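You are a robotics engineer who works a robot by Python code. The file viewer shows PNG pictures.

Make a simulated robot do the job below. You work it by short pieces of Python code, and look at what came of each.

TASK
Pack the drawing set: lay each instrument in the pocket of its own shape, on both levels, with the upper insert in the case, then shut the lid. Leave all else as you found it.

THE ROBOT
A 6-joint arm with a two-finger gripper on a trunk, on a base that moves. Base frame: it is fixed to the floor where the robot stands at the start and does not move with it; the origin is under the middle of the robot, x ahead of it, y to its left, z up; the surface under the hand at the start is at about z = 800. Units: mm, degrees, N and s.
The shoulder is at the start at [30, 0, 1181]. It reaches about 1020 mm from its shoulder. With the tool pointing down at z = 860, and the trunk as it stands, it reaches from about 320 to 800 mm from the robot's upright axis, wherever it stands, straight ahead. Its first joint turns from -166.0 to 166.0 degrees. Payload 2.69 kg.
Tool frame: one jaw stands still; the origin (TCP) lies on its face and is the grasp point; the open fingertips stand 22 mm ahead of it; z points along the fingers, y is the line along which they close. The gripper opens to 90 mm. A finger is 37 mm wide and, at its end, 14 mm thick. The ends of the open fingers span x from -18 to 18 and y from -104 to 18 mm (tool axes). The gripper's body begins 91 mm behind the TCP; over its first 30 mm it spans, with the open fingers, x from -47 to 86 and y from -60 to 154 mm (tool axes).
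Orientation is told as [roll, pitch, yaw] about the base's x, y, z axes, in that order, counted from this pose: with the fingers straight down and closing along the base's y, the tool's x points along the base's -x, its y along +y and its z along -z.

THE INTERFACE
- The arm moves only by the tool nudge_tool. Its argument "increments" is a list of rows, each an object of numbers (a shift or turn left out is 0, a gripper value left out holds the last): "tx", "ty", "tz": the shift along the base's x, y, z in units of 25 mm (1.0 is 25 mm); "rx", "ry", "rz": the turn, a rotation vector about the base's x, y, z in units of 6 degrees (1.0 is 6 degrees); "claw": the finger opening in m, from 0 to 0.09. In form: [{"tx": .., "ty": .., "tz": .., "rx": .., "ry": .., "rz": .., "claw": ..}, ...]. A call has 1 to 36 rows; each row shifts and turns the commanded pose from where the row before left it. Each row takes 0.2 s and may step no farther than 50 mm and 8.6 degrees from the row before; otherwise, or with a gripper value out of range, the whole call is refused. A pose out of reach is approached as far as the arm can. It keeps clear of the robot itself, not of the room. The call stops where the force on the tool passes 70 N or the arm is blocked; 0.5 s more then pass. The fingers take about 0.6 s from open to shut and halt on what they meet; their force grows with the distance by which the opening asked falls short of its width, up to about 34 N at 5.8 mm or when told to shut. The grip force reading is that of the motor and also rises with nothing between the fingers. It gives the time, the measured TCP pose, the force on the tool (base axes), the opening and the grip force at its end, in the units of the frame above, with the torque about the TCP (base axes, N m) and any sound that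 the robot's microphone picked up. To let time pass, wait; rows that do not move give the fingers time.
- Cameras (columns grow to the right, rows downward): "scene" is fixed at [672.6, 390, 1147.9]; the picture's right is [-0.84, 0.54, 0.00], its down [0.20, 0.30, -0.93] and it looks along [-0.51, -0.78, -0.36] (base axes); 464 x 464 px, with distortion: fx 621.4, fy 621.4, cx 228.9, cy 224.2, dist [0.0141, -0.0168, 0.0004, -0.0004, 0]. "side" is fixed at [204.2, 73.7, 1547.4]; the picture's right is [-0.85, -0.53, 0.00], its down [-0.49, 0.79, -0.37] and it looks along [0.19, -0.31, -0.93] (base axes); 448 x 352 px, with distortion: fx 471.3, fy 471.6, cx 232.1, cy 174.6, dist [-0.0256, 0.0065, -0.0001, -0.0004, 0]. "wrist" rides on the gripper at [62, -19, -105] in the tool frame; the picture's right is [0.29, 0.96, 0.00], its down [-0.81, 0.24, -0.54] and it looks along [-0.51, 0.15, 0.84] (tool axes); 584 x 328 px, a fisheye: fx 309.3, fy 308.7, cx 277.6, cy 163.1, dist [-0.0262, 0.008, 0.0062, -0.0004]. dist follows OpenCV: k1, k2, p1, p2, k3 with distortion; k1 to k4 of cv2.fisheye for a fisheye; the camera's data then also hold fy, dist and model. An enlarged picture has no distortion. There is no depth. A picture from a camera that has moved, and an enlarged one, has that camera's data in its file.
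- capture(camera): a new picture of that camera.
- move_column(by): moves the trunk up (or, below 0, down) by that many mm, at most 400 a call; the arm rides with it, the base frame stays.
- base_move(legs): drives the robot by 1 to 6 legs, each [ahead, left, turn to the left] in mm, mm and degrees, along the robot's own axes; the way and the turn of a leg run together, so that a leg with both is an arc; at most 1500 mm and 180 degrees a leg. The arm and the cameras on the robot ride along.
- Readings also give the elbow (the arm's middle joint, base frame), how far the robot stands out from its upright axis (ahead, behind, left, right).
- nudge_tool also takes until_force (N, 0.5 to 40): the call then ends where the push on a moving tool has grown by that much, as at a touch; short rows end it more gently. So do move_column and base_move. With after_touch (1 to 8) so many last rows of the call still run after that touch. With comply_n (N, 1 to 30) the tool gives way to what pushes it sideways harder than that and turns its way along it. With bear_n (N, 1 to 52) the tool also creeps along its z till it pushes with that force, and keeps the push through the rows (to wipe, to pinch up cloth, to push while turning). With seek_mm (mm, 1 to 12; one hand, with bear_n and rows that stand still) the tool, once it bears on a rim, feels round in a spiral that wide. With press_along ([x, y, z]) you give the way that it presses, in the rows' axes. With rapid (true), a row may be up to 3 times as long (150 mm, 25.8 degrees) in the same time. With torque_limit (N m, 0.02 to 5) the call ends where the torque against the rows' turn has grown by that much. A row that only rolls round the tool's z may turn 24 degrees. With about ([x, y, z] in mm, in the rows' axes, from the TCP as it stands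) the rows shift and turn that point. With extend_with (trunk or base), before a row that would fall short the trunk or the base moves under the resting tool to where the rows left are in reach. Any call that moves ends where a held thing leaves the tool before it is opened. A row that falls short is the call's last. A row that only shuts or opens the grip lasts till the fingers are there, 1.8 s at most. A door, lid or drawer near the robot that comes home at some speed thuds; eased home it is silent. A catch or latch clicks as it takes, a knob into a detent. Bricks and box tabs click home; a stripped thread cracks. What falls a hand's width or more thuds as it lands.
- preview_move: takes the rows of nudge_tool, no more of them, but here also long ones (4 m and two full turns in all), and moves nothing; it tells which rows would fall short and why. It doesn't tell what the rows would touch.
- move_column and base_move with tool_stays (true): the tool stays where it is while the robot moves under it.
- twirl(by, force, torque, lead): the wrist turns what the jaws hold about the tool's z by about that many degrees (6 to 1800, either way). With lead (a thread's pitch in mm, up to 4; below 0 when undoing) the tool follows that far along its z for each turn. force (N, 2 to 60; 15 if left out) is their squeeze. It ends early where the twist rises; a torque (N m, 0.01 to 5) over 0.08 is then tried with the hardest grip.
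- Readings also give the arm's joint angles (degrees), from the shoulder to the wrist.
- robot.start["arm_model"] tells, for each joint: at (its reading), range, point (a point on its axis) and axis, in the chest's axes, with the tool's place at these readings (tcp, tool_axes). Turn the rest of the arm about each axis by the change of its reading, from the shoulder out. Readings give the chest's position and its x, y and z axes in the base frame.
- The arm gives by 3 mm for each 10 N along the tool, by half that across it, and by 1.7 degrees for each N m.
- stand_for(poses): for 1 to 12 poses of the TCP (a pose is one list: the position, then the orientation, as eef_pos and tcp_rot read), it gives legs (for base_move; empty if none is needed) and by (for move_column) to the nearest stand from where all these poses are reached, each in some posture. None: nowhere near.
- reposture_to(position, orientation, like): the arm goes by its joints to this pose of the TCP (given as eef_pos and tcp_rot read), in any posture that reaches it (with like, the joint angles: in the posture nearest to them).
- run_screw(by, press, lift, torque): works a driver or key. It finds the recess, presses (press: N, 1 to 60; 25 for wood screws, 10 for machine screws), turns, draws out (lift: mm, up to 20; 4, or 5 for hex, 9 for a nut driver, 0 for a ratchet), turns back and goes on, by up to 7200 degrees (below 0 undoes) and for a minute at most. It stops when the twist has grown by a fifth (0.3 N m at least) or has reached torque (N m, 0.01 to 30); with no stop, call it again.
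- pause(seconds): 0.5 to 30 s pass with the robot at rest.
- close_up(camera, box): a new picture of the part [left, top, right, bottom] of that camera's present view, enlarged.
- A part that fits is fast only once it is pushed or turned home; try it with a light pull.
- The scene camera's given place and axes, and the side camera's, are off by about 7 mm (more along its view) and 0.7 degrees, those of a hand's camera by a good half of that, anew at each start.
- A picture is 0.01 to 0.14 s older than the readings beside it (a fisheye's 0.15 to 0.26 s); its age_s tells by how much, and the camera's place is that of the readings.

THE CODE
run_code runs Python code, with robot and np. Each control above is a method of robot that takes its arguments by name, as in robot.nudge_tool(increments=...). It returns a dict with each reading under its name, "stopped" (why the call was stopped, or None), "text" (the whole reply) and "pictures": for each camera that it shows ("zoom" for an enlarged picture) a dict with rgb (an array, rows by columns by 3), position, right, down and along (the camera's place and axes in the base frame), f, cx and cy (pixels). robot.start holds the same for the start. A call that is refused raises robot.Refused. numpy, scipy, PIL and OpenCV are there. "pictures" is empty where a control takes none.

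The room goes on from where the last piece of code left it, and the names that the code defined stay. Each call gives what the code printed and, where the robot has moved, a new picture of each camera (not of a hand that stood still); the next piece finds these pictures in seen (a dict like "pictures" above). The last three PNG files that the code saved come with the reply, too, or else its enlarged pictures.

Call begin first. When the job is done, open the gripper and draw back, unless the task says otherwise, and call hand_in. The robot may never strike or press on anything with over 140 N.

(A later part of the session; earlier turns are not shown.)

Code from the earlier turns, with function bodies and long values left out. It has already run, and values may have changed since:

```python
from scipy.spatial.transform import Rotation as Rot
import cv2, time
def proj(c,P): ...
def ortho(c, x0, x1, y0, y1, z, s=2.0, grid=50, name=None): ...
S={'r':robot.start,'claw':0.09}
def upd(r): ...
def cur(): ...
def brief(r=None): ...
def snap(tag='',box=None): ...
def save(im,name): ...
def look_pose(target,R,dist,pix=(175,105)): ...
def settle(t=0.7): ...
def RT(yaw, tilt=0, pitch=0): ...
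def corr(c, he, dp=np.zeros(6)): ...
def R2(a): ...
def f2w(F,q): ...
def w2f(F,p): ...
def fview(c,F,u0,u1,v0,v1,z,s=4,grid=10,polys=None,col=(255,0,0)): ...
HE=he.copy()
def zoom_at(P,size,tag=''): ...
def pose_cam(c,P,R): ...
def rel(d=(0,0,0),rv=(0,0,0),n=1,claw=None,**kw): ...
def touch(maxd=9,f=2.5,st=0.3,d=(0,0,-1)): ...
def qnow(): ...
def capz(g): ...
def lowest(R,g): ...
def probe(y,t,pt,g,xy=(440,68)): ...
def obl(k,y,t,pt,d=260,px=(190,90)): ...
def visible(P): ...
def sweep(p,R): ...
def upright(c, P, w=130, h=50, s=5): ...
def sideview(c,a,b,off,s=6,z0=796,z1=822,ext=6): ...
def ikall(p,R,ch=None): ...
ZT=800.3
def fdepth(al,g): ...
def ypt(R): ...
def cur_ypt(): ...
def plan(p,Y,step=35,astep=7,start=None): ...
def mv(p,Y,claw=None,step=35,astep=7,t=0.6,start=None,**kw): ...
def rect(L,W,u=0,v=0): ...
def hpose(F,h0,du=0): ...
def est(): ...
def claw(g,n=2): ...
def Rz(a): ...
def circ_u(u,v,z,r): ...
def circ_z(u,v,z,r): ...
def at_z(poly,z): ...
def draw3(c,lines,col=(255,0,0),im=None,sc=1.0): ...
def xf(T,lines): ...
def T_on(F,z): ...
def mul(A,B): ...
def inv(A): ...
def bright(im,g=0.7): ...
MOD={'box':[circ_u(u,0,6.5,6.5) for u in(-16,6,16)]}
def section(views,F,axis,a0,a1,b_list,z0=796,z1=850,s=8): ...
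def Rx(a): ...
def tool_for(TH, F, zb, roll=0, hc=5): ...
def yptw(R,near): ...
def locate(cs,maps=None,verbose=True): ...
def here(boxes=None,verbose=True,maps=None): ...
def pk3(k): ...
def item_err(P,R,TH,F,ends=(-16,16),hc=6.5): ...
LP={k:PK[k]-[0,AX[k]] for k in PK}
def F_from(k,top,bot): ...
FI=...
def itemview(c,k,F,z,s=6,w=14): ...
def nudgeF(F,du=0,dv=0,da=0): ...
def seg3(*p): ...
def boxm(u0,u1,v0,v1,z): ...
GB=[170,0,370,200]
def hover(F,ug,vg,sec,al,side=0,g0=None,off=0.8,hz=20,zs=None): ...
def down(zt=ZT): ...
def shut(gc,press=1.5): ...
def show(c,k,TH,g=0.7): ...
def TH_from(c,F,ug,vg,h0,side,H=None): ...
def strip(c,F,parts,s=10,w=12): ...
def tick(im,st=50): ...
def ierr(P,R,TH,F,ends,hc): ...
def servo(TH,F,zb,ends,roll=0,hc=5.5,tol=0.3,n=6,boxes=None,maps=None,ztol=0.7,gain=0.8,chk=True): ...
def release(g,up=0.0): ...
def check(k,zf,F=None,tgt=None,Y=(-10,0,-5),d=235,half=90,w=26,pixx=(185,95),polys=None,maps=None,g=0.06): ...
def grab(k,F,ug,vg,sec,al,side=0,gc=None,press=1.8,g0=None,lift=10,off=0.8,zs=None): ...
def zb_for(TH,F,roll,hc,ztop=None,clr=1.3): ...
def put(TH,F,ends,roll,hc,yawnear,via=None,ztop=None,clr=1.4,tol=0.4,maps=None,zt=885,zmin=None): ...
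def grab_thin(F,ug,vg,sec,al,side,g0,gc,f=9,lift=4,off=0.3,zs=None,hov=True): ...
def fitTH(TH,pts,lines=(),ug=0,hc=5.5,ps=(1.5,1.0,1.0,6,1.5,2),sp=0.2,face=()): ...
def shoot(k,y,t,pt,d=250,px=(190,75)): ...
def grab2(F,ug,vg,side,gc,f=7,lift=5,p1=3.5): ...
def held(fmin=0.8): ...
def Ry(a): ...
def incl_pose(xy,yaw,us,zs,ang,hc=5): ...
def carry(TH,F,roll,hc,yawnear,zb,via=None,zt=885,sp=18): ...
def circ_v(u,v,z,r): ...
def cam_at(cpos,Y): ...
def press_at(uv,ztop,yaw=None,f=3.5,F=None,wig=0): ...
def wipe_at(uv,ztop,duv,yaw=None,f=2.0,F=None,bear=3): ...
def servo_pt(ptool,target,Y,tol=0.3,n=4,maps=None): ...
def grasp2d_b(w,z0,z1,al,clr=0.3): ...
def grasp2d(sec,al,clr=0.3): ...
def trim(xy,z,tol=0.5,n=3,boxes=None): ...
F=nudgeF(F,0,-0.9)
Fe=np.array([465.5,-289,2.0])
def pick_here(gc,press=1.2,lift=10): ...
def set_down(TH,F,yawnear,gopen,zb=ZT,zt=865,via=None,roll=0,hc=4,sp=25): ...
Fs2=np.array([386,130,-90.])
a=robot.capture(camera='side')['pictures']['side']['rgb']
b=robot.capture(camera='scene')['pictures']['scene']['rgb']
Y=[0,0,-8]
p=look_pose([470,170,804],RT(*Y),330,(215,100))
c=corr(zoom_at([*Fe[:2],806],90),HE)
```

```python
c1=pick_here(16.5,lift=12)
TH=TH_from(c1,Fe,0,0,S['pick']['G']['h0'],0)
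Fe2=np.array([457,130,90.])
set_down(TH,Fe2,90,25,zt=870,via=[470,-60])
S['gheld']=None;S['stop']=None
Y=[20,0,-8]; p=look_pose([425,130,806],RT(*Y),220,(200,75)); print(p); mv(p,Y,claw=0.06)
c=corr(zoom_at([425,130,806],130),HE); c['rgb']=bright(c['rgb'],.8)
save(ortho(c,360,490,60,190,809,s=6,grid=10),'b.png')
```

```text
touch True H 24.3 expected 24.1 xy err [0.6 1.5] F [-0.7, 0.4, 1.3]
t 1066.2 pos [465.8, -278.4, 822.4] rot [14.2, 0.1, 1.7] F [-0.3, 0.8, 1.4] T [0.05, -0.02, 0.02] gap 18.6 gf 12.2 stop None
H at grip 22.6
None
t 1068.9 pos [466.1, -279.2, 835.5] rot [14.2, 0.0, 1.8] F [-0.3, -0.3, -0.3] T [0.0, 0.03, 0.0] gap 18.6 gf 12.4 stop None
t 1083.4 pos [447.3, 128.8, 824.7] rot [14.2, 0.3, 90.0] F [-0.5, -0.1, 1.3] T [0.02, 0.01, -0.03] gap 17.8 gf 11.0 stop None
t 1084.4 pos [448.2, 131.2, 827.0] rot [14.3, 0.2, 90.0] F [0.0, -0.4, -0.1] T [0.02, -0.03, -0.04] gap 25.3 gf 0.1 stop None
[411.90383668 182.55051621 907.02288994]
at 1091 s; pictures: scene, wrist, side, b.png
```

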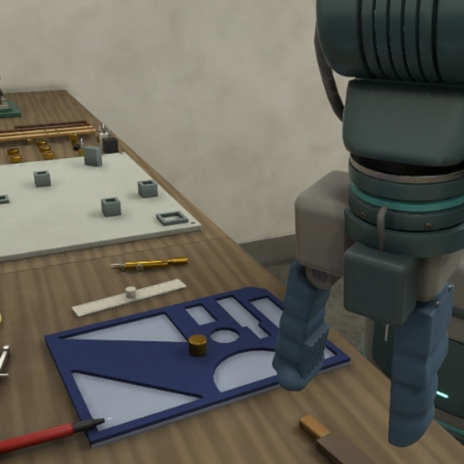

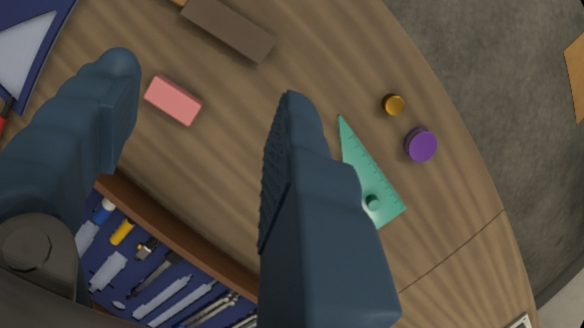

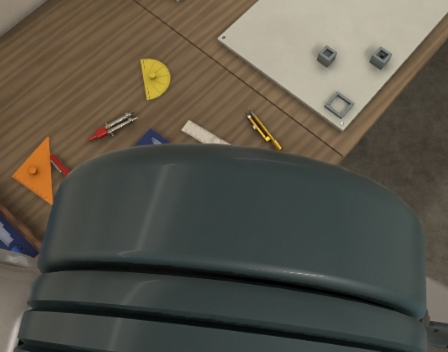

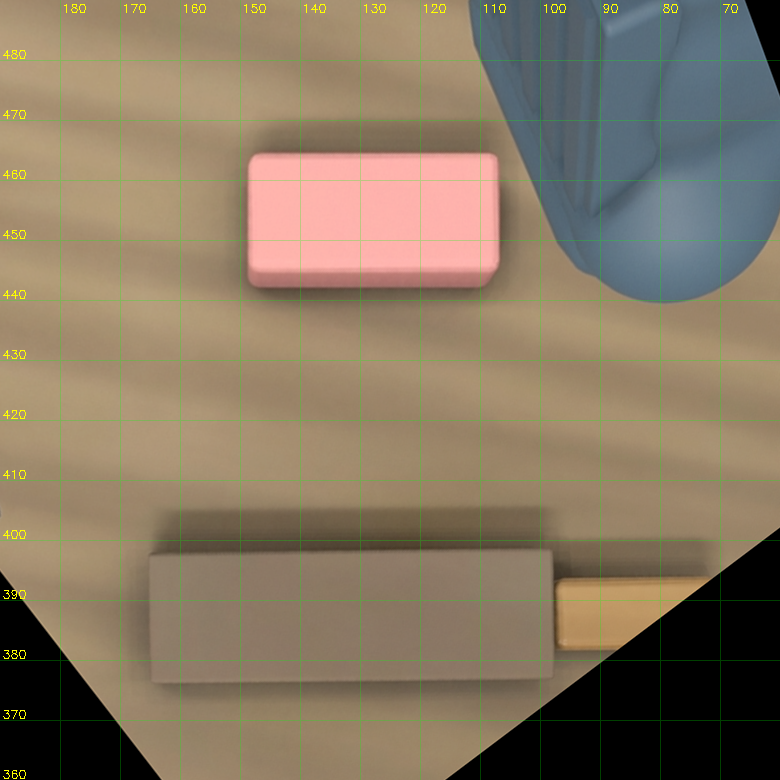

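```python
print(F, FI['drop']); print(np.round(LP['drop'],1).tolist())
for m in MOD['drop']: 
    m=np.array(m); print(m.shape,np.round(m.min(0),1),np.round(m.max(0),1))
Fd=F.copy()
mv([420,-60,940],[-5,0,-5],claw=0.06)
tgt=[*f2w(Fd,[20,0]),805]
Y=[-24,0,-20]; p=look_pose(tgt,RT(*Y),200,(195,100)); print(p); mv(p,Y,claw=0.06)
c=corr(zoom_at(tgt,120),HE); cd1=c
im=draw3(dict(c,rgb=bright(c['rgb'],.8)),xf(T_on(Fd,ZT),MOD['drop'])); save(im,'a.png')
c=dict(c,rgb=bright(c['rgb'],.8))
save(fview(c,Fd,-40,80,-25,25,805.3,8,10,[LP['drop']],(0,255,255)),'b.png')
```

```text
[ 375.45658119 -288.75612125 -203.94856568] [ 375.09125644 -289.57864045  156.05143432]
[[66.9, 6.0], [45.6, 6.0], [45.6, 4.0], [-13.6, 4.0], [-13.6, 2.4], [-32.9, 2.4], [-32.9, -12.0], [-21.2, -12.0], [-21.2, -14.0], [-2.0, -14.0], [-2.0, -16.9], [9.9, -16.9], [9.9, -13.0], [40.9, -13.0], [40.9, -4.0], [45.6, -4.0], [45.6, -6.0], [66.9, -6.0]]
(41, 3) [65.8 -5.   0. ] [65.8  5.  10. ]
(41, 3) [46. -5.  0.] [46.  5. 10.]
(41, 3) [-14.  -3.   2.] [-14.   3.   8.]
(5, 3) [ 31.8 -12.    8.2] [39.7 -3.   8.2]
(5, 3) [-22.  -11.8   7.4] [31.8 -8.2  7.4]
(41, 3) [ -1.1 -16.    0. ] [  8.9 -16.   10. ]
(41, 3) [-20.4 -12.9  10.3] [-14.6  -7.1  10.3]
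(2, 3) [-33.9   0.    5. ] [-14.   0.   5.]
(2, 3) [-32. -10.   5.] [-22. -10.   5.]
[ 386.37467109 -239.32514344  882.6957127 ]
at 1096 s; pictures: scene, wrist, side, a.png, b.png
```

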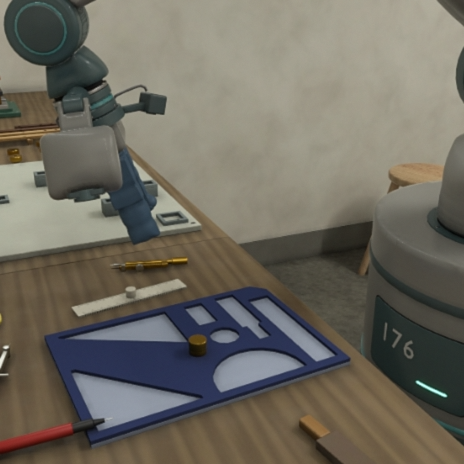

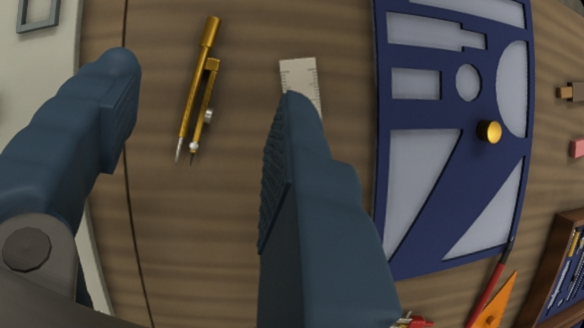

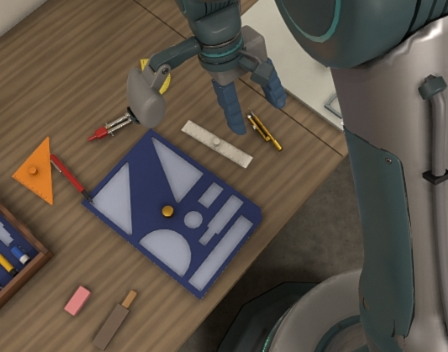

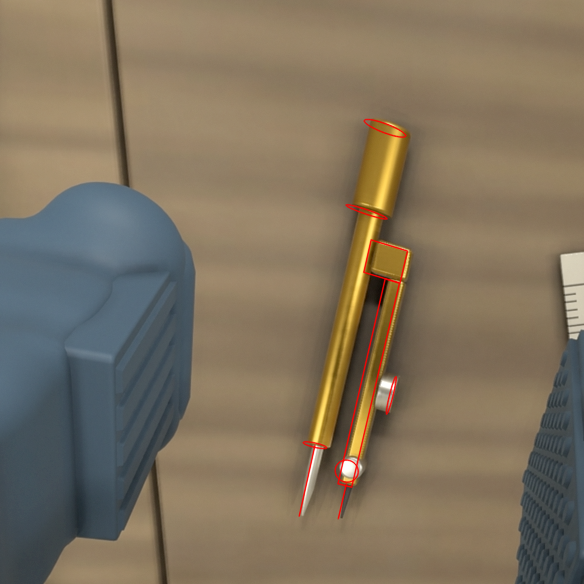

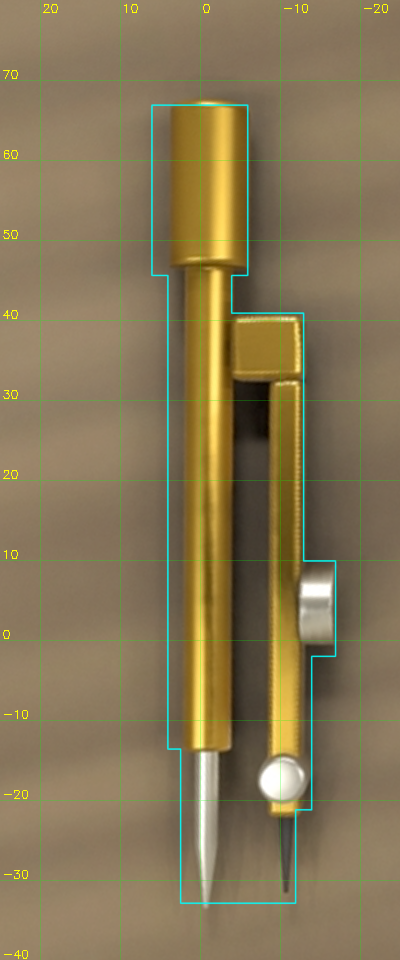

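```python
Fd=nudgeF(Fd,0.3,-1.0); print(Fd)
for al in (13,14,15,16,17):
    # fixed face on rod (r3, z5), tip on flat knob face 16 mm from the rod's axis
    c_,s_=np.cos(np.radians(al)),np.sin(np.radians(al))
    for g in np.arange(30,5,-0.05):
        H=max(fdepth(al,g))+0.1; y,z=capz(g); ch=y*c_+z*s_; cz=H-(z*c_-y*s_)
        h0=(H-5)*s_/c_-3/c_
        if h0-16-ch-7<=0: break
    print(al,round(g,1),round(H,1),round(h0,1),round(cz,1),np.round(H-np.array(fdepth(al,g)),1))
print(grasp2d(('m',(3*np.cos(np.radians(15)),5.8),(-16+50,7.5,50)),15))
```

```text
[ 375.58832452 -287.72043612 -203.94856568]
13 17.4 21.5 0.7 9.2 [0.1 1.8]
14 17.4 21.4 1.0 8.7 [0.1 1.3]
15 17.3 21.4 1.3 8.3 [0.1 0.9]
16 17.3 21.2 1.5 7.8 [0.1 0.4]
17 17.2 21.3 1.8 7.5 [0.2 0.1]
{'g': np.float64(17.299999999999606), 'H': np.float64(21.550368178359502), 'h0': np.float64(1.322520955017076), 'beta': np.float64(0.9906324756968694), 'cz': np.float64(8.485252648721954), 'cf': np.float64(0.3000000000000007), 'cm': np.float64(1.0852526487219514), 'fa': np.float64(22.730908480939174), 'fm': np.float64(-6.740276005242304)}
at 1096 s; pictures: none, as the robot has not moved
```

```python
secA=('m',(3*np.cos(np.radians(16)),5.8),(-16+50,7.5,50))
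mv([380,-270,910],[-24,0,0],claw=0.024)
mv([375,-285,905],[-204,0,0],astep=8)
hover(Fd,4.2,0,secA,16,0,g0=22,off=0.8,hz=10,zs=880)
print(S['r']['joint_pos'] if 'joint_pos' in S['r'] else [k for k in S['r']])
c=corr(zoom_at([*f2w(Fd,[10,-5]),805],100),HE)
save(draw3(dict(c,rgb=bright(c['rgb'],.7)),xf(T_on(Fd,ZT),MOD['drop'])),'a.png')
print(w2f(Fd,c['P'][:2]),c['P'][2]-ZT,ypt(c['R']))
```

```text
Traceback (most recent call last):
  File "code107", line 4, in <module>
    hover(Fd,4.2,0,secA,16,0,g0=22,off=0.8,hz=10,zs=880)
    ~~~~~^^^^^^^^^^^^^^^^^^^^^^^^^^^^^^^^^^^^^^^^^^^^^^^
  File "code42", line 12, in hover
    mv([*xy,zs or max(880,min(cur()[0][2],930))],[Fg[2],al],claw=g0/1000); mv([*xy,ZT+G['H']+hz],[Fg[2],al])
    ~~^^^^^^^^^^^^^^^^^^^^^^^^^^^^^^^^^^^^^^^^^^^^^^^^^^^^^^^^^^^^^^^^^^^
  File "code29", line 44, in mv
    rows,Q=plan(p,Y,step,astep,start)
           ~~~~^^^^^^^^^^^^^^^^^^^^^^
  File "code29", line 41, in plan
    if e>3: raise RuntimeError(f'NOT MOVED: model says out of reach at {i}/{n}, q={np.round(q)}')
            ^^^^^^^^^^^^^^^^^^^^^^^^^^^^^^^^^^^^^^^^^^^^^^^^^^^^^^^^^^^^^^^^^^^^^^^^^^^^^^^^^^^^^
RuntimeError: NOT MOVED: model says out of reach at 1/3, q=[ 38.  22. 122.  -8.  35. 172.]
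at 1104 s; pictures: scene, wrist, side
```

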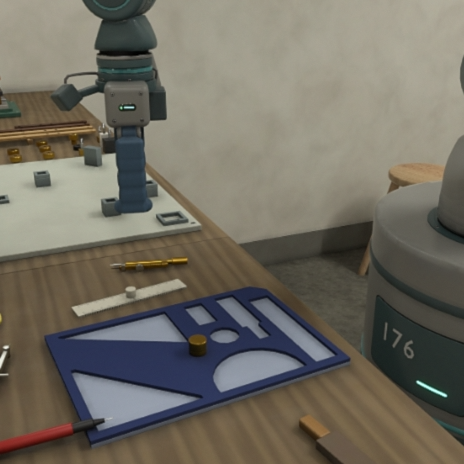

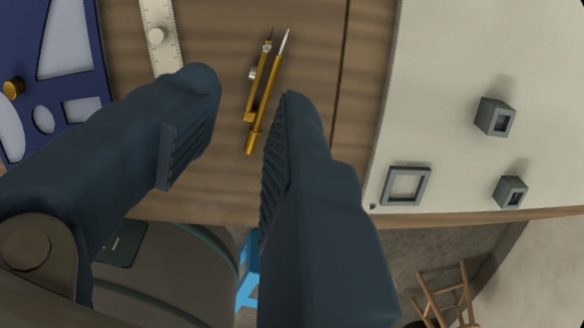

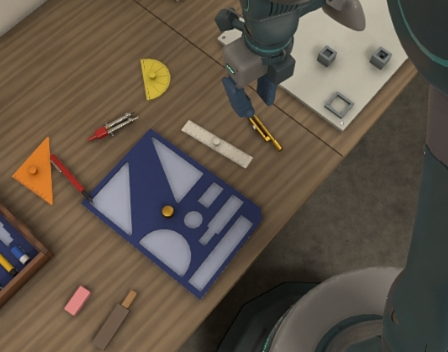

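```python
print([ (j['range']) for j in robot.start['arm_model']['joints']] if 'joints' in robot.start['arm_model'] else robot.start['arm_model'])
G=grasp2d(secA,16); p=np.array([*f2w(Fd,[4.2,-G['h0']]),ZT+G['H']])
for yaw in (-204,-200,-196,-190):
    for pt in (0,):
        print(yaw,pt,ikall(p,RT(yaw,16,pt)))
```

```text
{'at': [49.31, 22.39, 0.0, 123.16, 0.02, 34.38, -49.34], 'range': [[-164.0, 164.0], [-84.0, 118.0], [0.0, 0.0], [2.0, 147.0], [-164.0, 164.0], [-115.0, 115.0], [-172.0, 172.0]], 'point': [[28.1, 1.7, -172.4], [27.8, 2.0, 0.7], [57.8, -33.0, 113.3], [151.7, -142.3, 361.2], [217.3, -218.5, 285.0], [311.6, -328.1, 75.4], [311.8, -328.3, 5.4]], 'axis': [[0.0018, -0.0017, -1.0], [0.7583, 0.6519, 0.0003], [0.0, 0.0, 0.0], [0.7583, 0.6519, 0.0003], [0.3703, -0.4304, -0.8232], [0.7585, 0.6517, 0.0005], [0.0028, -0.0025, -1.0]], 'slides': [False, False, False, False, False, False, False], 'tcp': [312.2, -328.7, -162.6], 'tool_axes': [[-1.0, -0.0001, -0.0028], [-0.0001, 1.0, -0.0025], [0.0028, -0.0025, -1.0]]}
-204 0 [array([  31.36410448,   31.7135378 ,  124.65550322,  -37.72341171,
         26.49781823, -152.97084944]), array([ 31.36038122,  31.71757046, 124.64302838, 142.29364947,
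       -26.50819766,  27.01358563])]
-200 0 [array([  31.46455965,   31.37349575,  125.44777865,  -39.43976296,
         25.12757462, -155.2446447 ]), array([ 31.46048416,  31.37740225, 125.43549497, 140.57871836,
       -25.13785211,  24.73878617])]
-196 0 [array([  31.60944301,   31.04108922,  126.22505967,  -41.17933874,
         23.74158689, -157.52623304]), array([ 31.60500721,  31.04486332, 126.2129814 , 138.8406966 ,
       -23.75175464,  22.45607278])]
-190 0 [array([  31.91133951,   30.56041188,  127.35421598,  -43.82167842,
         21.63933159, -160.97742072]), array([ 31.90635204,  30.56397576, 127.3424718 , 136.20098265,
       -21.64932121,  19.00292298])]
at 1104 s; pictures: none, as the robot has not moved
```

```python
Fd[2]+=360
mv([378,-283,905],[30,0,0],astep=8)
mv([375,-285,900],[100,16,0],astep=8)
hover(Fd,4.2,0,secA,16,0,g0=22,off=0.8,hz=10,zs=880)
print(qnow())
c=corr(zoom_at([*f2w(Fd,[10,-5]),805],100),HE)
save(draw3(dict(c,rgb=bright(c['rgb'],.7)),xf(T_on(Fd,ZT),MOD['drop'])),'a.png')
print(w2f(Fd,c['P'][:2]),c['P'][2]-ZT,ypt(c['R']))
```

```text
{'g': 17.2, 'H': 21.4, 'h0': 1.6, 'beta': 0.6, 'cz': 8.1, 'cf': 0.3, 'cm': 0.7, 'fa': 22.6, 'fm': -6.1} g0 22
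[  31.4   30.2  125.3  -36.9   27.1 -153.8]
[ 4.57691276 -0.86924372] 28.87423188015964 [1.55800377e+02 1.60574968e+01 1.26318860e-01]
at 1119 s; pictures: scene, wrist, side, a.png
```

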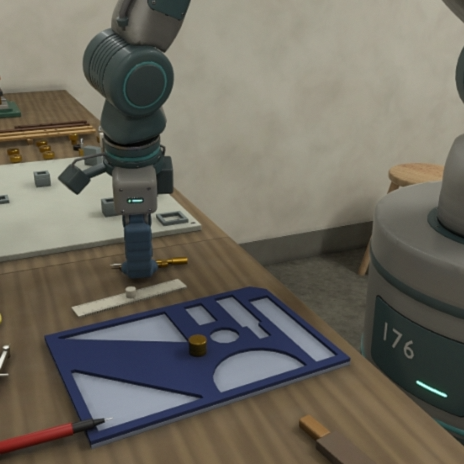

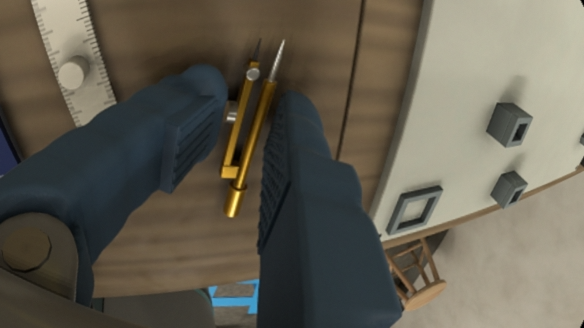

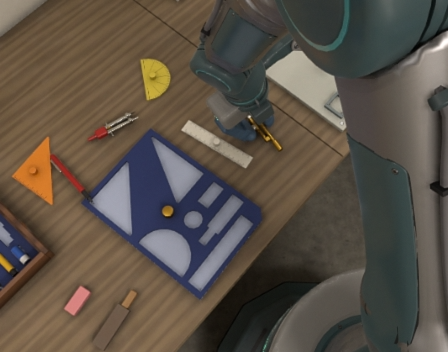

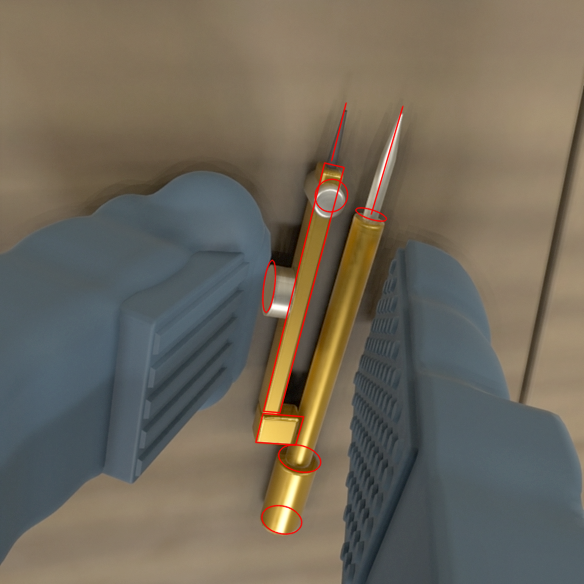

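```python
S['gheld']=None;S['stop']=None
down(); shut(16.3,1.0); c1=corr(snap('',GB),HE); print('H',c1['P'][2]-ZT); brief()
save(draw3(dict(c1,rgb=bright(c1['rgb'],.7)),xf(T_on(Fd,ZT),MOD['drop'])),'a.png')
```

```text
touch True H 23.4 expected 23.0 xy err [ 0.6 -1. ] F [-0.6, 0.5, 1.6]
t 1127.0 pos [372.7, -286.3, 822.7] rot [16.0, -0.2, 156.3] F [-0.5, -0.1, 1.5] T [0.01, -0.01, 0.02] gap 16.4 gf 1.0 stop None
H 22.76658344173609
t 1127.7 pos [372.8, -286.3, 822.7] rot [16.0, -0.2, 156.3] F [-0.3, -0.3, 1.2] T [0.0, 0.02, 0.02] gap 16.4 gf 1.3 stop None
at 1128 s; pictures: scene, wrist, side, a.png
```

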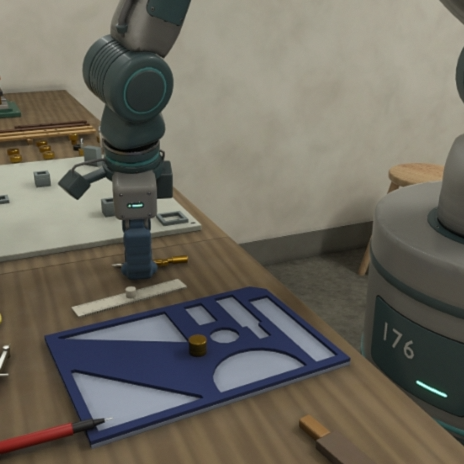

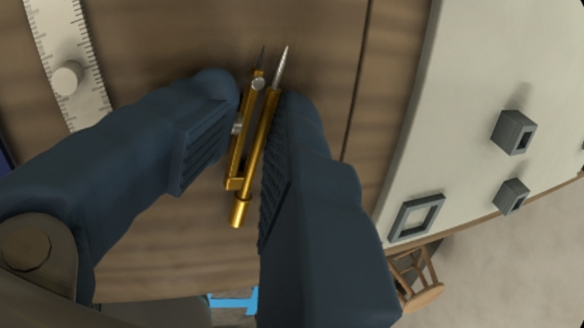

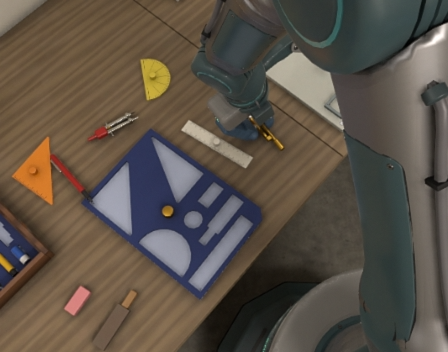

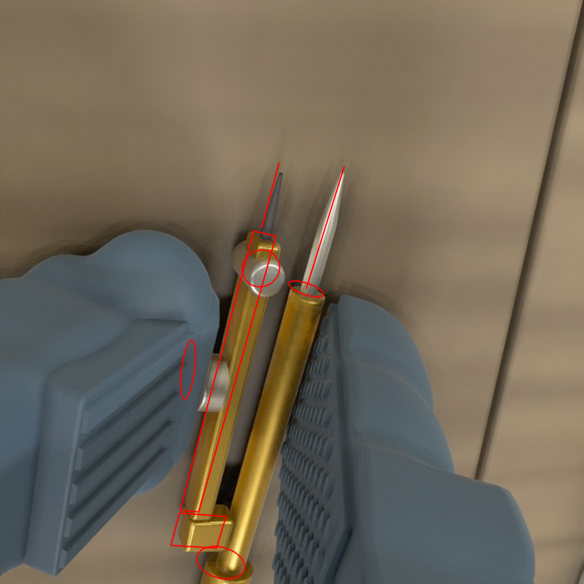

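```python
r=rel((0,0,-0.7),n=1); r=claw(15.6,n=4); brief()
c1=corr(snap('',GB),HE); print('H',c1['P'][2]-ZT)
r=rel((0,0,5.5),n=4); print(r['stopped']); brief()
c2=corr(snap('',GB),HE); print('H',c2['P'][2]-ZT)
TH=TH_from(c1,Fd,4.2,0,S['pick']['G']['h0'],0)
save(np.hstack([show(c1,'drop',TH),show(c2,'drop',TH)]),'a.png')
```

```text
t 1129.2 pos [372.8, -286.5, 822.5] rot [16.0, -0.2, 156.3] F [0.1, 0.5, 2.8] T [0.01, 0.05, 0.01] gap 16.4 gf 1.5 stop None
H 22.569887964395775
None
t 1130.4 pos [372.5, -287.3, 828.0] rot [16.0, -0.1, 156.3] F [0.0, 0.3, -0.1] T [0.01, 0.01, -0.01] gap 15.9 gf 0.0 stop None
H 27.69563297970342
at 1130 s; pictures: scene, wrist, side, a.png
```

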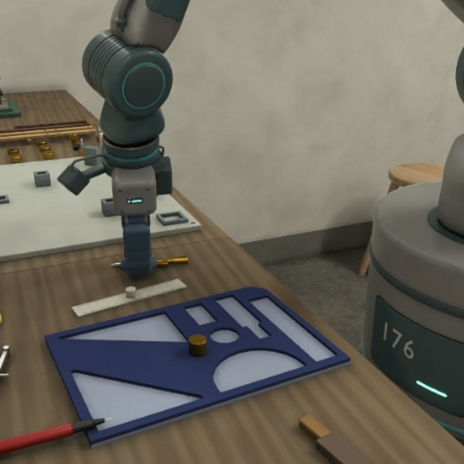

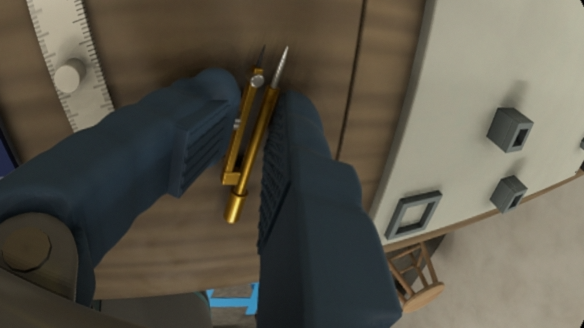

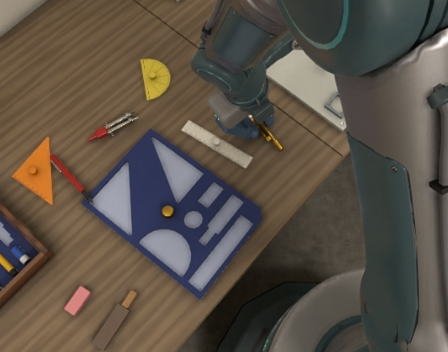

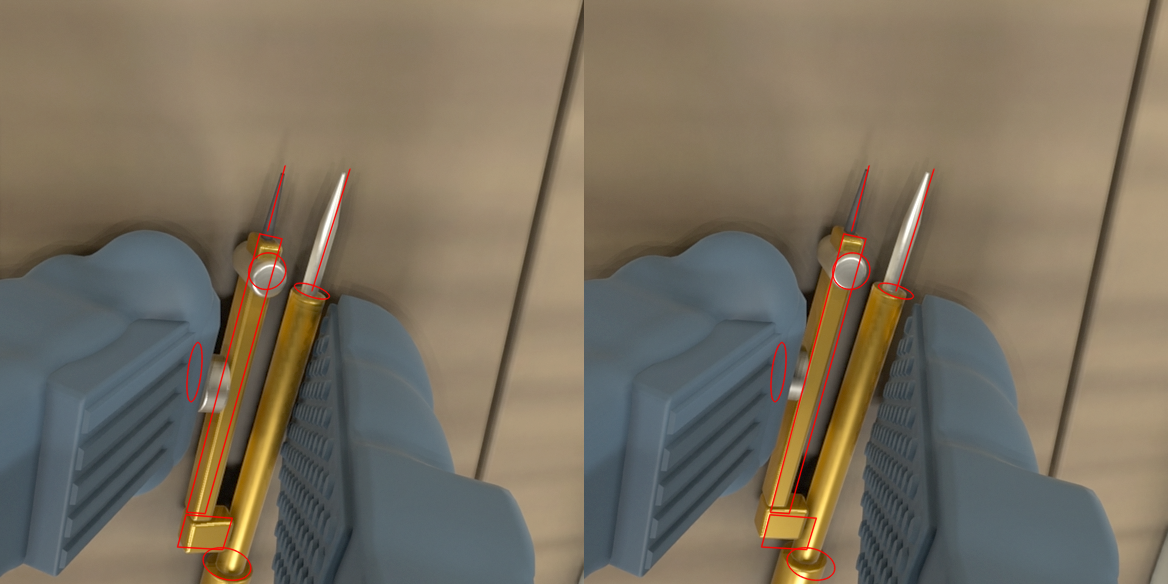

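```python
r=rel((0,0,-3.6),n=4,until_force=3); brief()
r=claw(21,n=3); brief()
d=R2(Fd[2])@np.array([4.0,0.0]); r=rel((*d,0),n=2); settle(0.5)
r=touch(5,f=2.2); settle(); brief()
r=upd(robot.nudge_tool(increments=[{'tz':-0.6/25},{},{'claw':0.0146},{},{},{}])); brief()
c1=corr(snap('',GB),HE); print('H',c1['P'][2]-ZT)
r=rel((0,0,6),n=4); print(r['stopped']); brief()
c2=corr(snap('',GB),HE); print('H',c2['P'][2]-ZT)
TH=TH_from(c1,Fd,8.2,0,S['pick']['G']['h0'],0)
save(np.hstack([show(c1,'drop',TH),show(c2,'drop',TH)]),'a.png')
```

```text
t 1131.4 pos [374.1, -286.7, 825.0] rot [16.0, -0.1, 156.3] F [-0.9, -0.2, 0.8] T [0.0, 0.02, 0.01] gap 15.9 gf 0.1 stop None
t 1132.6 pos [372.6, -286.9, 825.2] rot [16.0, -0.2, 156.3] F [-0.2, 0.4, 0.0] T [-0.01, 0.01, 0.05] gap 20.8 gf 0.1 stop None
t 1136.3 pos [370.4, -285.1, 823.5] rot [15.7, -0.2, 156.4] F [-0.1, 0.0, 0.9] T [0.01, -0.02, 0.01] gap 20.8 gf 0.0 stop None
t 1138.0 pos [370.3, -285.3, 823.1] rot [16.1, 0.1, 156.4] F [0.4, 0.0, 1.4] T [0.02, 0.05, -0.01] gap 15.8 gf 8.9 stop None
H 22.445707454102262
None
t 1139.0 pos [369.0, -286.2, 827.5] rot [16.1, 0.1, 156.4] F [-0.9, -0.9, 0.5] T [-0.01, -0.02, 0.01] gap 15.8 gf 9.7 stop None
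H 27.17785721579662
at 1139 s; pictures: scene, wrist, side, a.png
```

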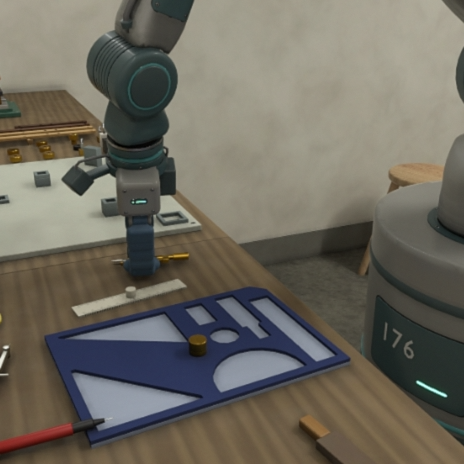

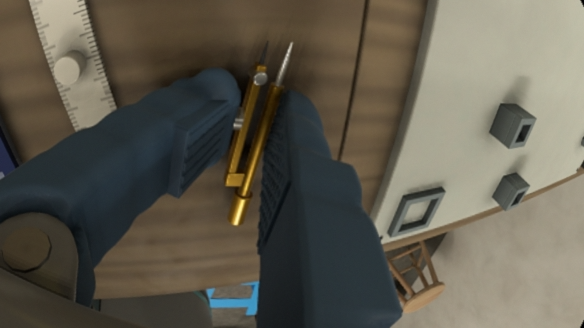

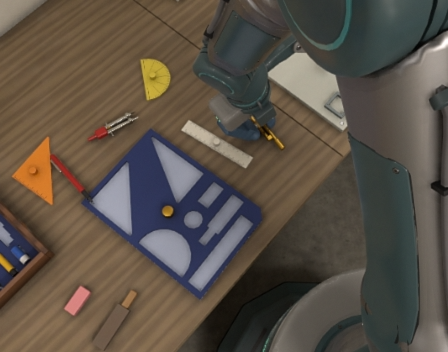

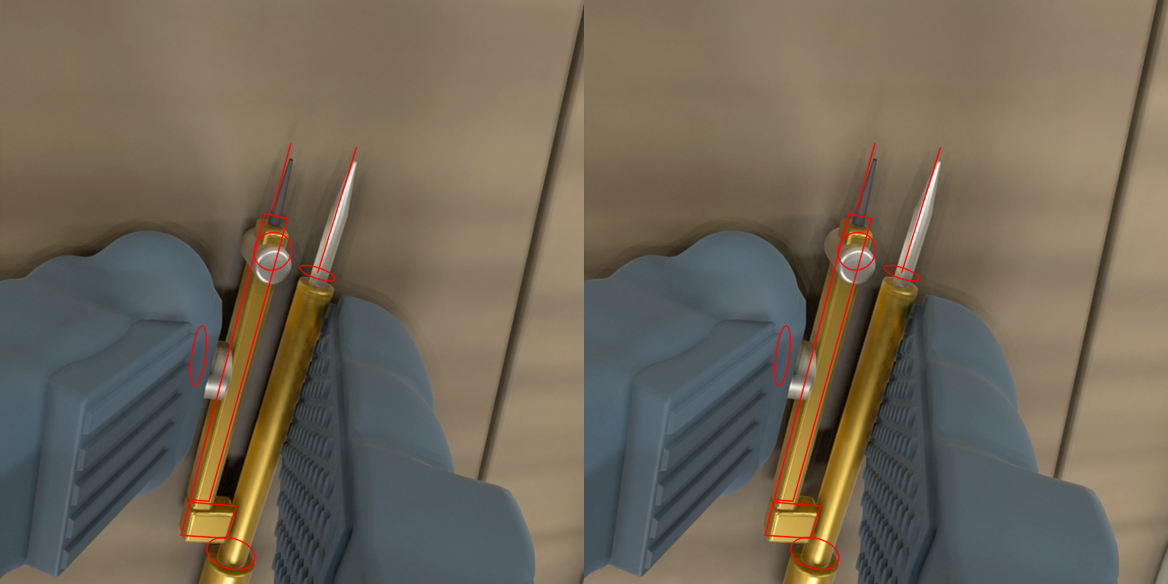

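```python
S['gheld']=S['r']['finger_gap']
upd(robot.pause(seconds=4)); brief()
c3=corr(snap('',GB),HE)
TH=mul(TH,(np.array([2.0,0,0]),np.eye(3)))
d=np.abs(c3['rgb'].astype(int)-c2['rgb'].astype(int)).sum(2); 
save(np.hstack([show(c3,'drop',TH),np.dstack([np.clip(d*3,0,255).astype(np.uint8)]*3)]),'a.png')
```

```text
t 1143.0 pos [369.4, -286.2, 827.7] rot [16.1, 0.1, 156.4] F [1.0, -0.1, -1.1] T [-0.01, -0.02, 0.04] gap 15.8 gf 9.0 stop None
at 1143 s; pictures: scene, wrist, side, a.png
```

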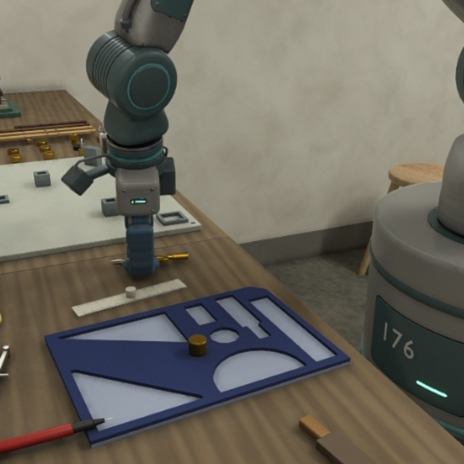

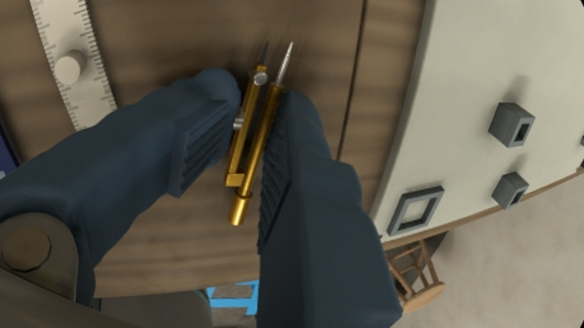

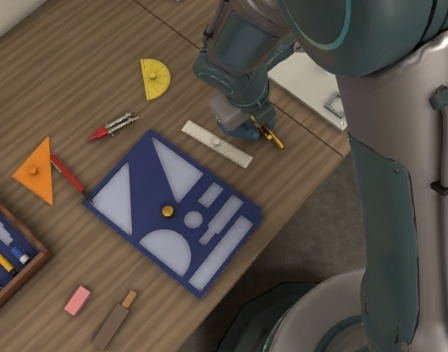

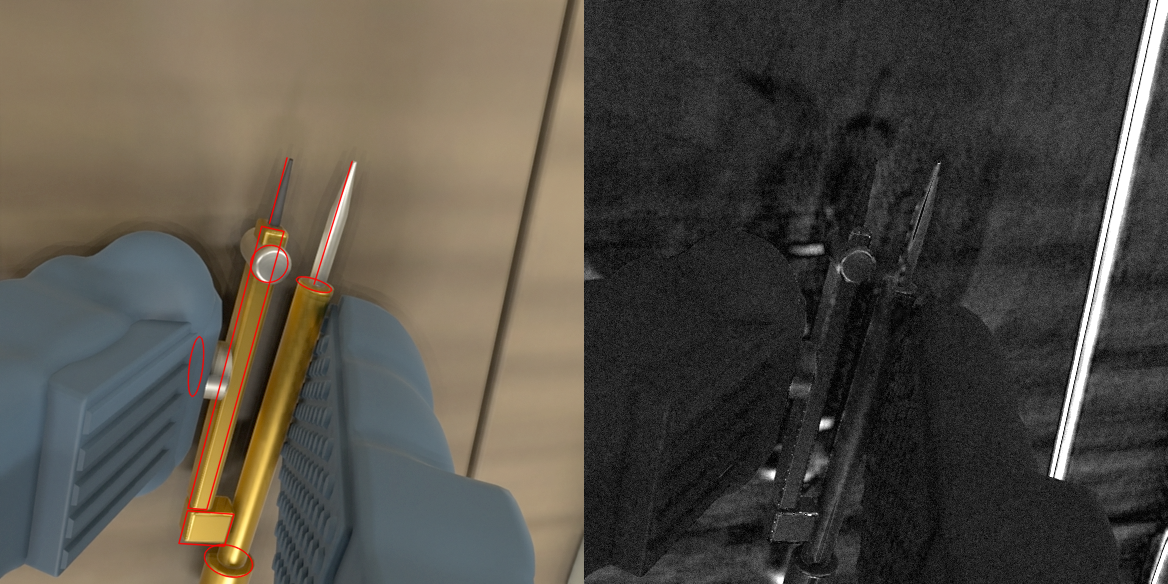

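```python
def Tpitch(F,z,pitch_up,u0=0):
    T=T_on(F,z); Rr=Rot.from_euler('y',-pitch_up,degrees=True).as_matrix(); c=np.array([u0,0,0.])
    return mul(T,(c-Rr@c,Rr))
Fb=np.array([395.5,130,0.])
Tt=mul(Tpitch(Fb,808.3+5,2.0,4),inv(TH)); Yb=yptw(Tt[1],0); print(Tt[0],Yb)
mv([*cur()[0][:2],857],cur_ypt(),step=6,t=0); held()
mv([400,-180,857],[100,16,0],step=8,astep=3.5,t=0); held()
mv([400,20,857],[20,16,0],step=8,astep=3.5,t=0); held()
mv([*Tt[0][:2],857],Yb,step=8,astep=3.5,t=0); held()
mv(Tt[0],Yb,step=5); held(); brief()
c=corr(snap('',GB),HE); save(show(c,'drop',TH),'a.png')
```

```text
[398.91410333 128.39686288 835.73892914] [1.59027734e-15 1.59821771e+01 1.92379522e+00]
t 1150.6 pos [399.9, -120.7, 855.1] rot [16.2, 0.2, 76.7] F [0.5, 0.3, 0.4] T [-0.04, 0.04, 0.03] gap 13.1 gf 0.1 stop stopped in row 9: the held thing left the tool; the commanded pose is now the measured one
Traceback (most recent call last):
  File "code114", line 8, in <module>
    mv([400,20,857],[20,16,0],step=8,astep=3.5,t=0); held()
                                                     ~~~~^^
  File "code67", line 5, in held
    raise RuntimeError(f"grip lost: gap {r['finger_gap']} force {r['grasp_force']}")
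RuntimeError: grip lost: gap 13.1 force 0.1
at 1151 s; pictures: scene, wrist, side
```

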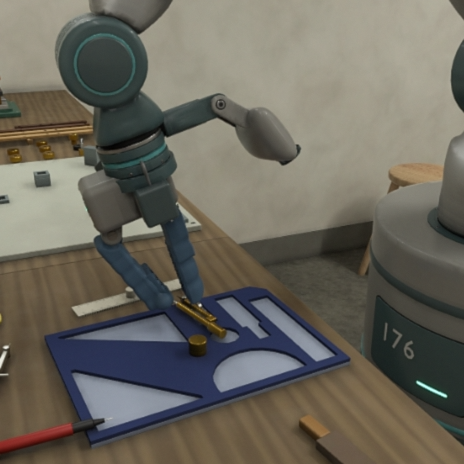

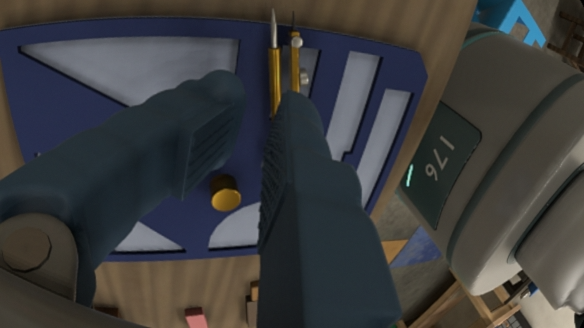

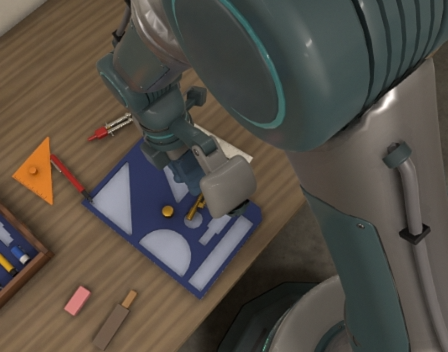

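```python
S['gheld']=None;S['stop']=None
mv([400,-121,900],cur_ypt(),claw=0.06)
tgt=[385,-140,812]
Y=[77,0,-15]; p=look_pose(tgt,RT(*Y),210,(190,100)); print(p); mv(p,Y)
P,R,cs=here(); c=pose_cam(zoom_at(tgt,140),P,R); cA=c
save(bright(c['rgb'],.8),'a.png')
save(ortho(dict(c,rgb=bright(c['rgb'],.8)),335,435,-210,-70,813,s=7,grid=10),'b.png')
```

```text
[ 332.17217075 -126.91524703  899.37647725]
loc [ 333.35 -125.73  899.94] [ 77.2   -0.12 -14.9 ] d [ 0.39 -0.18 -0.87 -0.05 -0.07  0.02] sd [0.09 0.1  0.14] n 366 res 0.12
at 1154 s; pictures: scene, wrist, side, a.png, b.png
```

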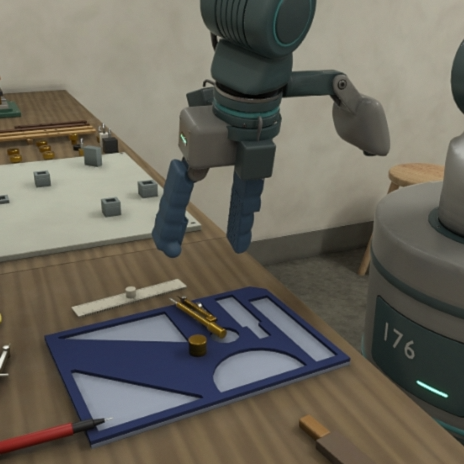

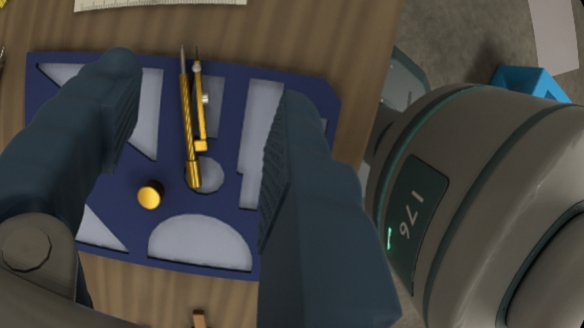

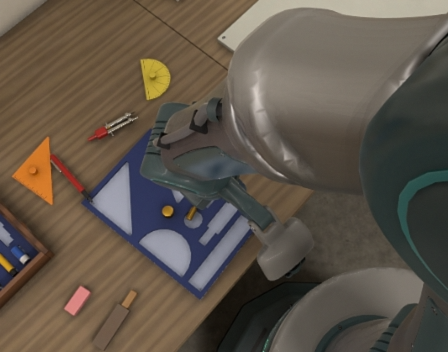

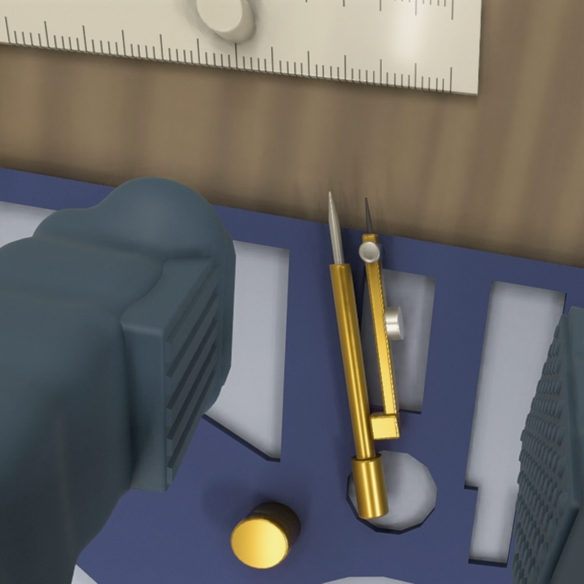

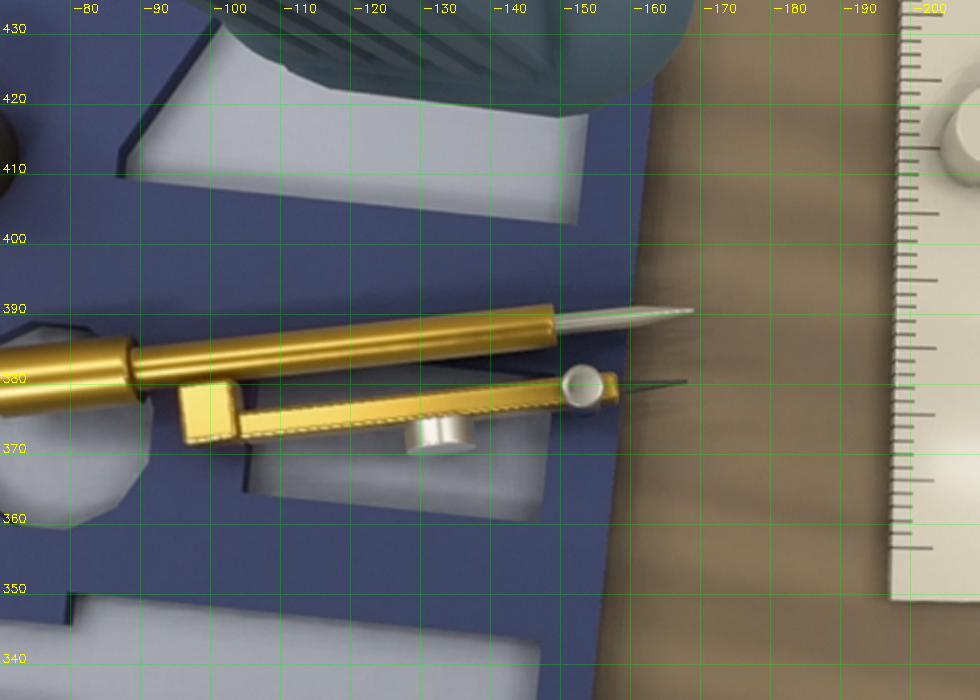

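```python
def cappt(g,x=0):
    y,z=capz(g); return np.array([x,y,z])
def szoom(P,size,cam='scene'):
    c=robot.capture(camera=cam)['pictures'][cam]; uv=proj(c,np.array(P,float)); h=max(size/2/np.linalg.norm(np.array(P)-c['position'])*c['f'],39)
    return robot.close_up(camera=cam,box=[int(uv[0]-h),int(uv[1]-h),int(uv[0]+h),int(uv[1]+h)])['pictures']['zoom']
save(ortho(dict(cA,rgb=bright(cA['rgb'],.8)),345,435,-180,-45,811,s=7,grid=10),'b.png')
Yw=[5,22,-12]; Rw=RT(*Yw); tgt=np.array([381.5,-83,816+7.2])
p=tgt-Rw@cappt(40,-8); print(p, 'fixed tip',p+Rw@[0,0,22])
mv(p+[0,0,45],Yw,claw=0.04); mv(p+[0,0,6],Yw,step=10)
P,R,cs=here(); print(P+R@cappt(40,-8))
save(bright(szoom([385,-110,815],130)['rgb'],.8),'a.png')
```

```text
[375.90196721 -43.67651813 851.56544494] fixed tip [370.95883293 -35.83616068 831.61314636]
loc [375.31 -43.09 858.45] [  4.88  21.77 -11.9 ] d [ 0.16  0.51  0.54  0.03 -0.05  0.03] sd [0.05 0.08 0.05] n 270 res 0.09
[380.91334349 -82.52363246 830.23936805]
at 1159 s; pictures: scene, wrist, side, b.png, a.png
```

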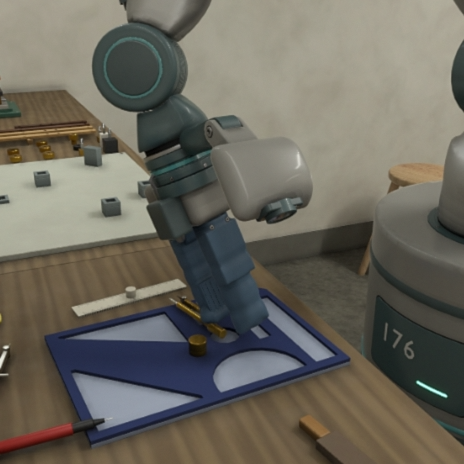

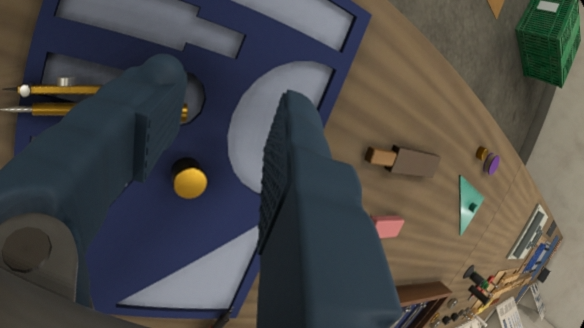

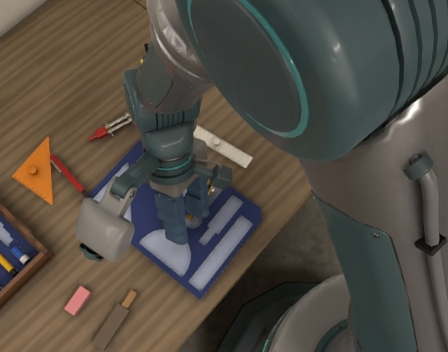

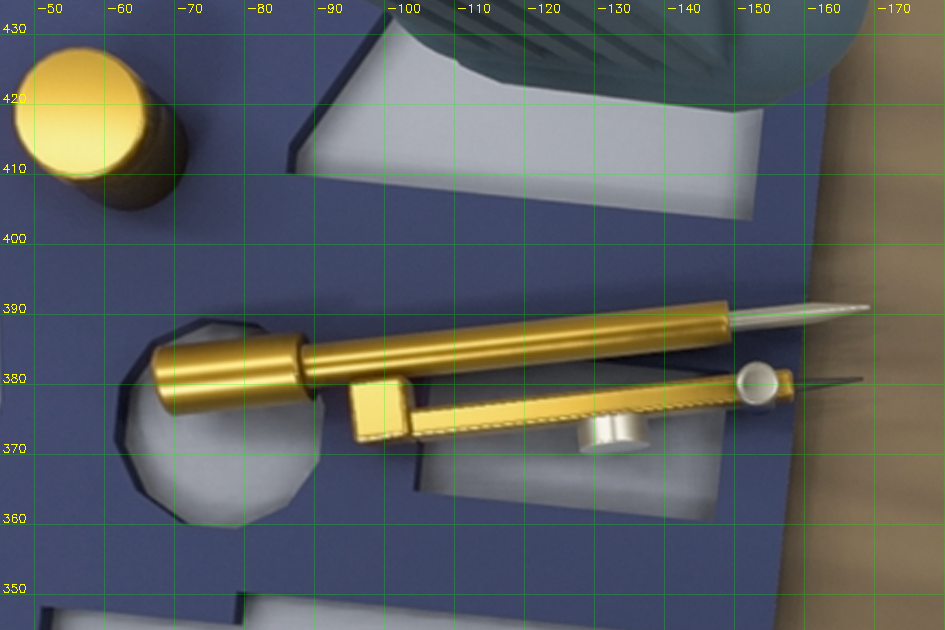

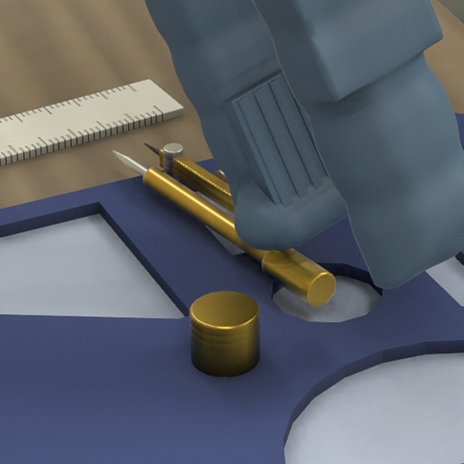

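```python
servo_pt(cappt(40,-8),[383.3,-85.5,818+7.4+2.5],Yw,tol=0.5,n=2)
r=touch(7,f=1.5); settle(0.5); P,R,cs=here(verbose=False); print(bool(r['stopped']),P+R@cappt(40,-8),S['r']['ft_force'])
i1=szoom([385,-110,815],130)['rgb']
dirw=np.array([np.cos(np.radians(5)),np.sin(np.radians(5)),0])
r=rel(dirw*12+[0,0,-1.2],n=8,bear_n=2); brief(); settle(0.5); P,R,cs=here(verbose=False); print(P+R@cappt(40,-8))
i2=szoom([385,-110,815],130)['rgb']
save(bright(np.hstack([i1,i2]),.8),'a.png')
```

```text
pt err [ 0.09  0.2  -0.5 ] (282, 0.08)
True [383.48154783 -85.40962436 825.60007665] [-0.3, -0.1, 1.0]
t 1167.0 pos [388.4, -45.2, 852.6] rot [21.7, 12.1, 4.9] F [0.6, 1.1, 0.3] T [-0.03, -0.01, -0.01] gap 39.4 gf 0.0 stop None
[394.88016144 -84.78765081 824.4511239 ]
at 1168 s; pictures: scene, wrist, side, a.png
```

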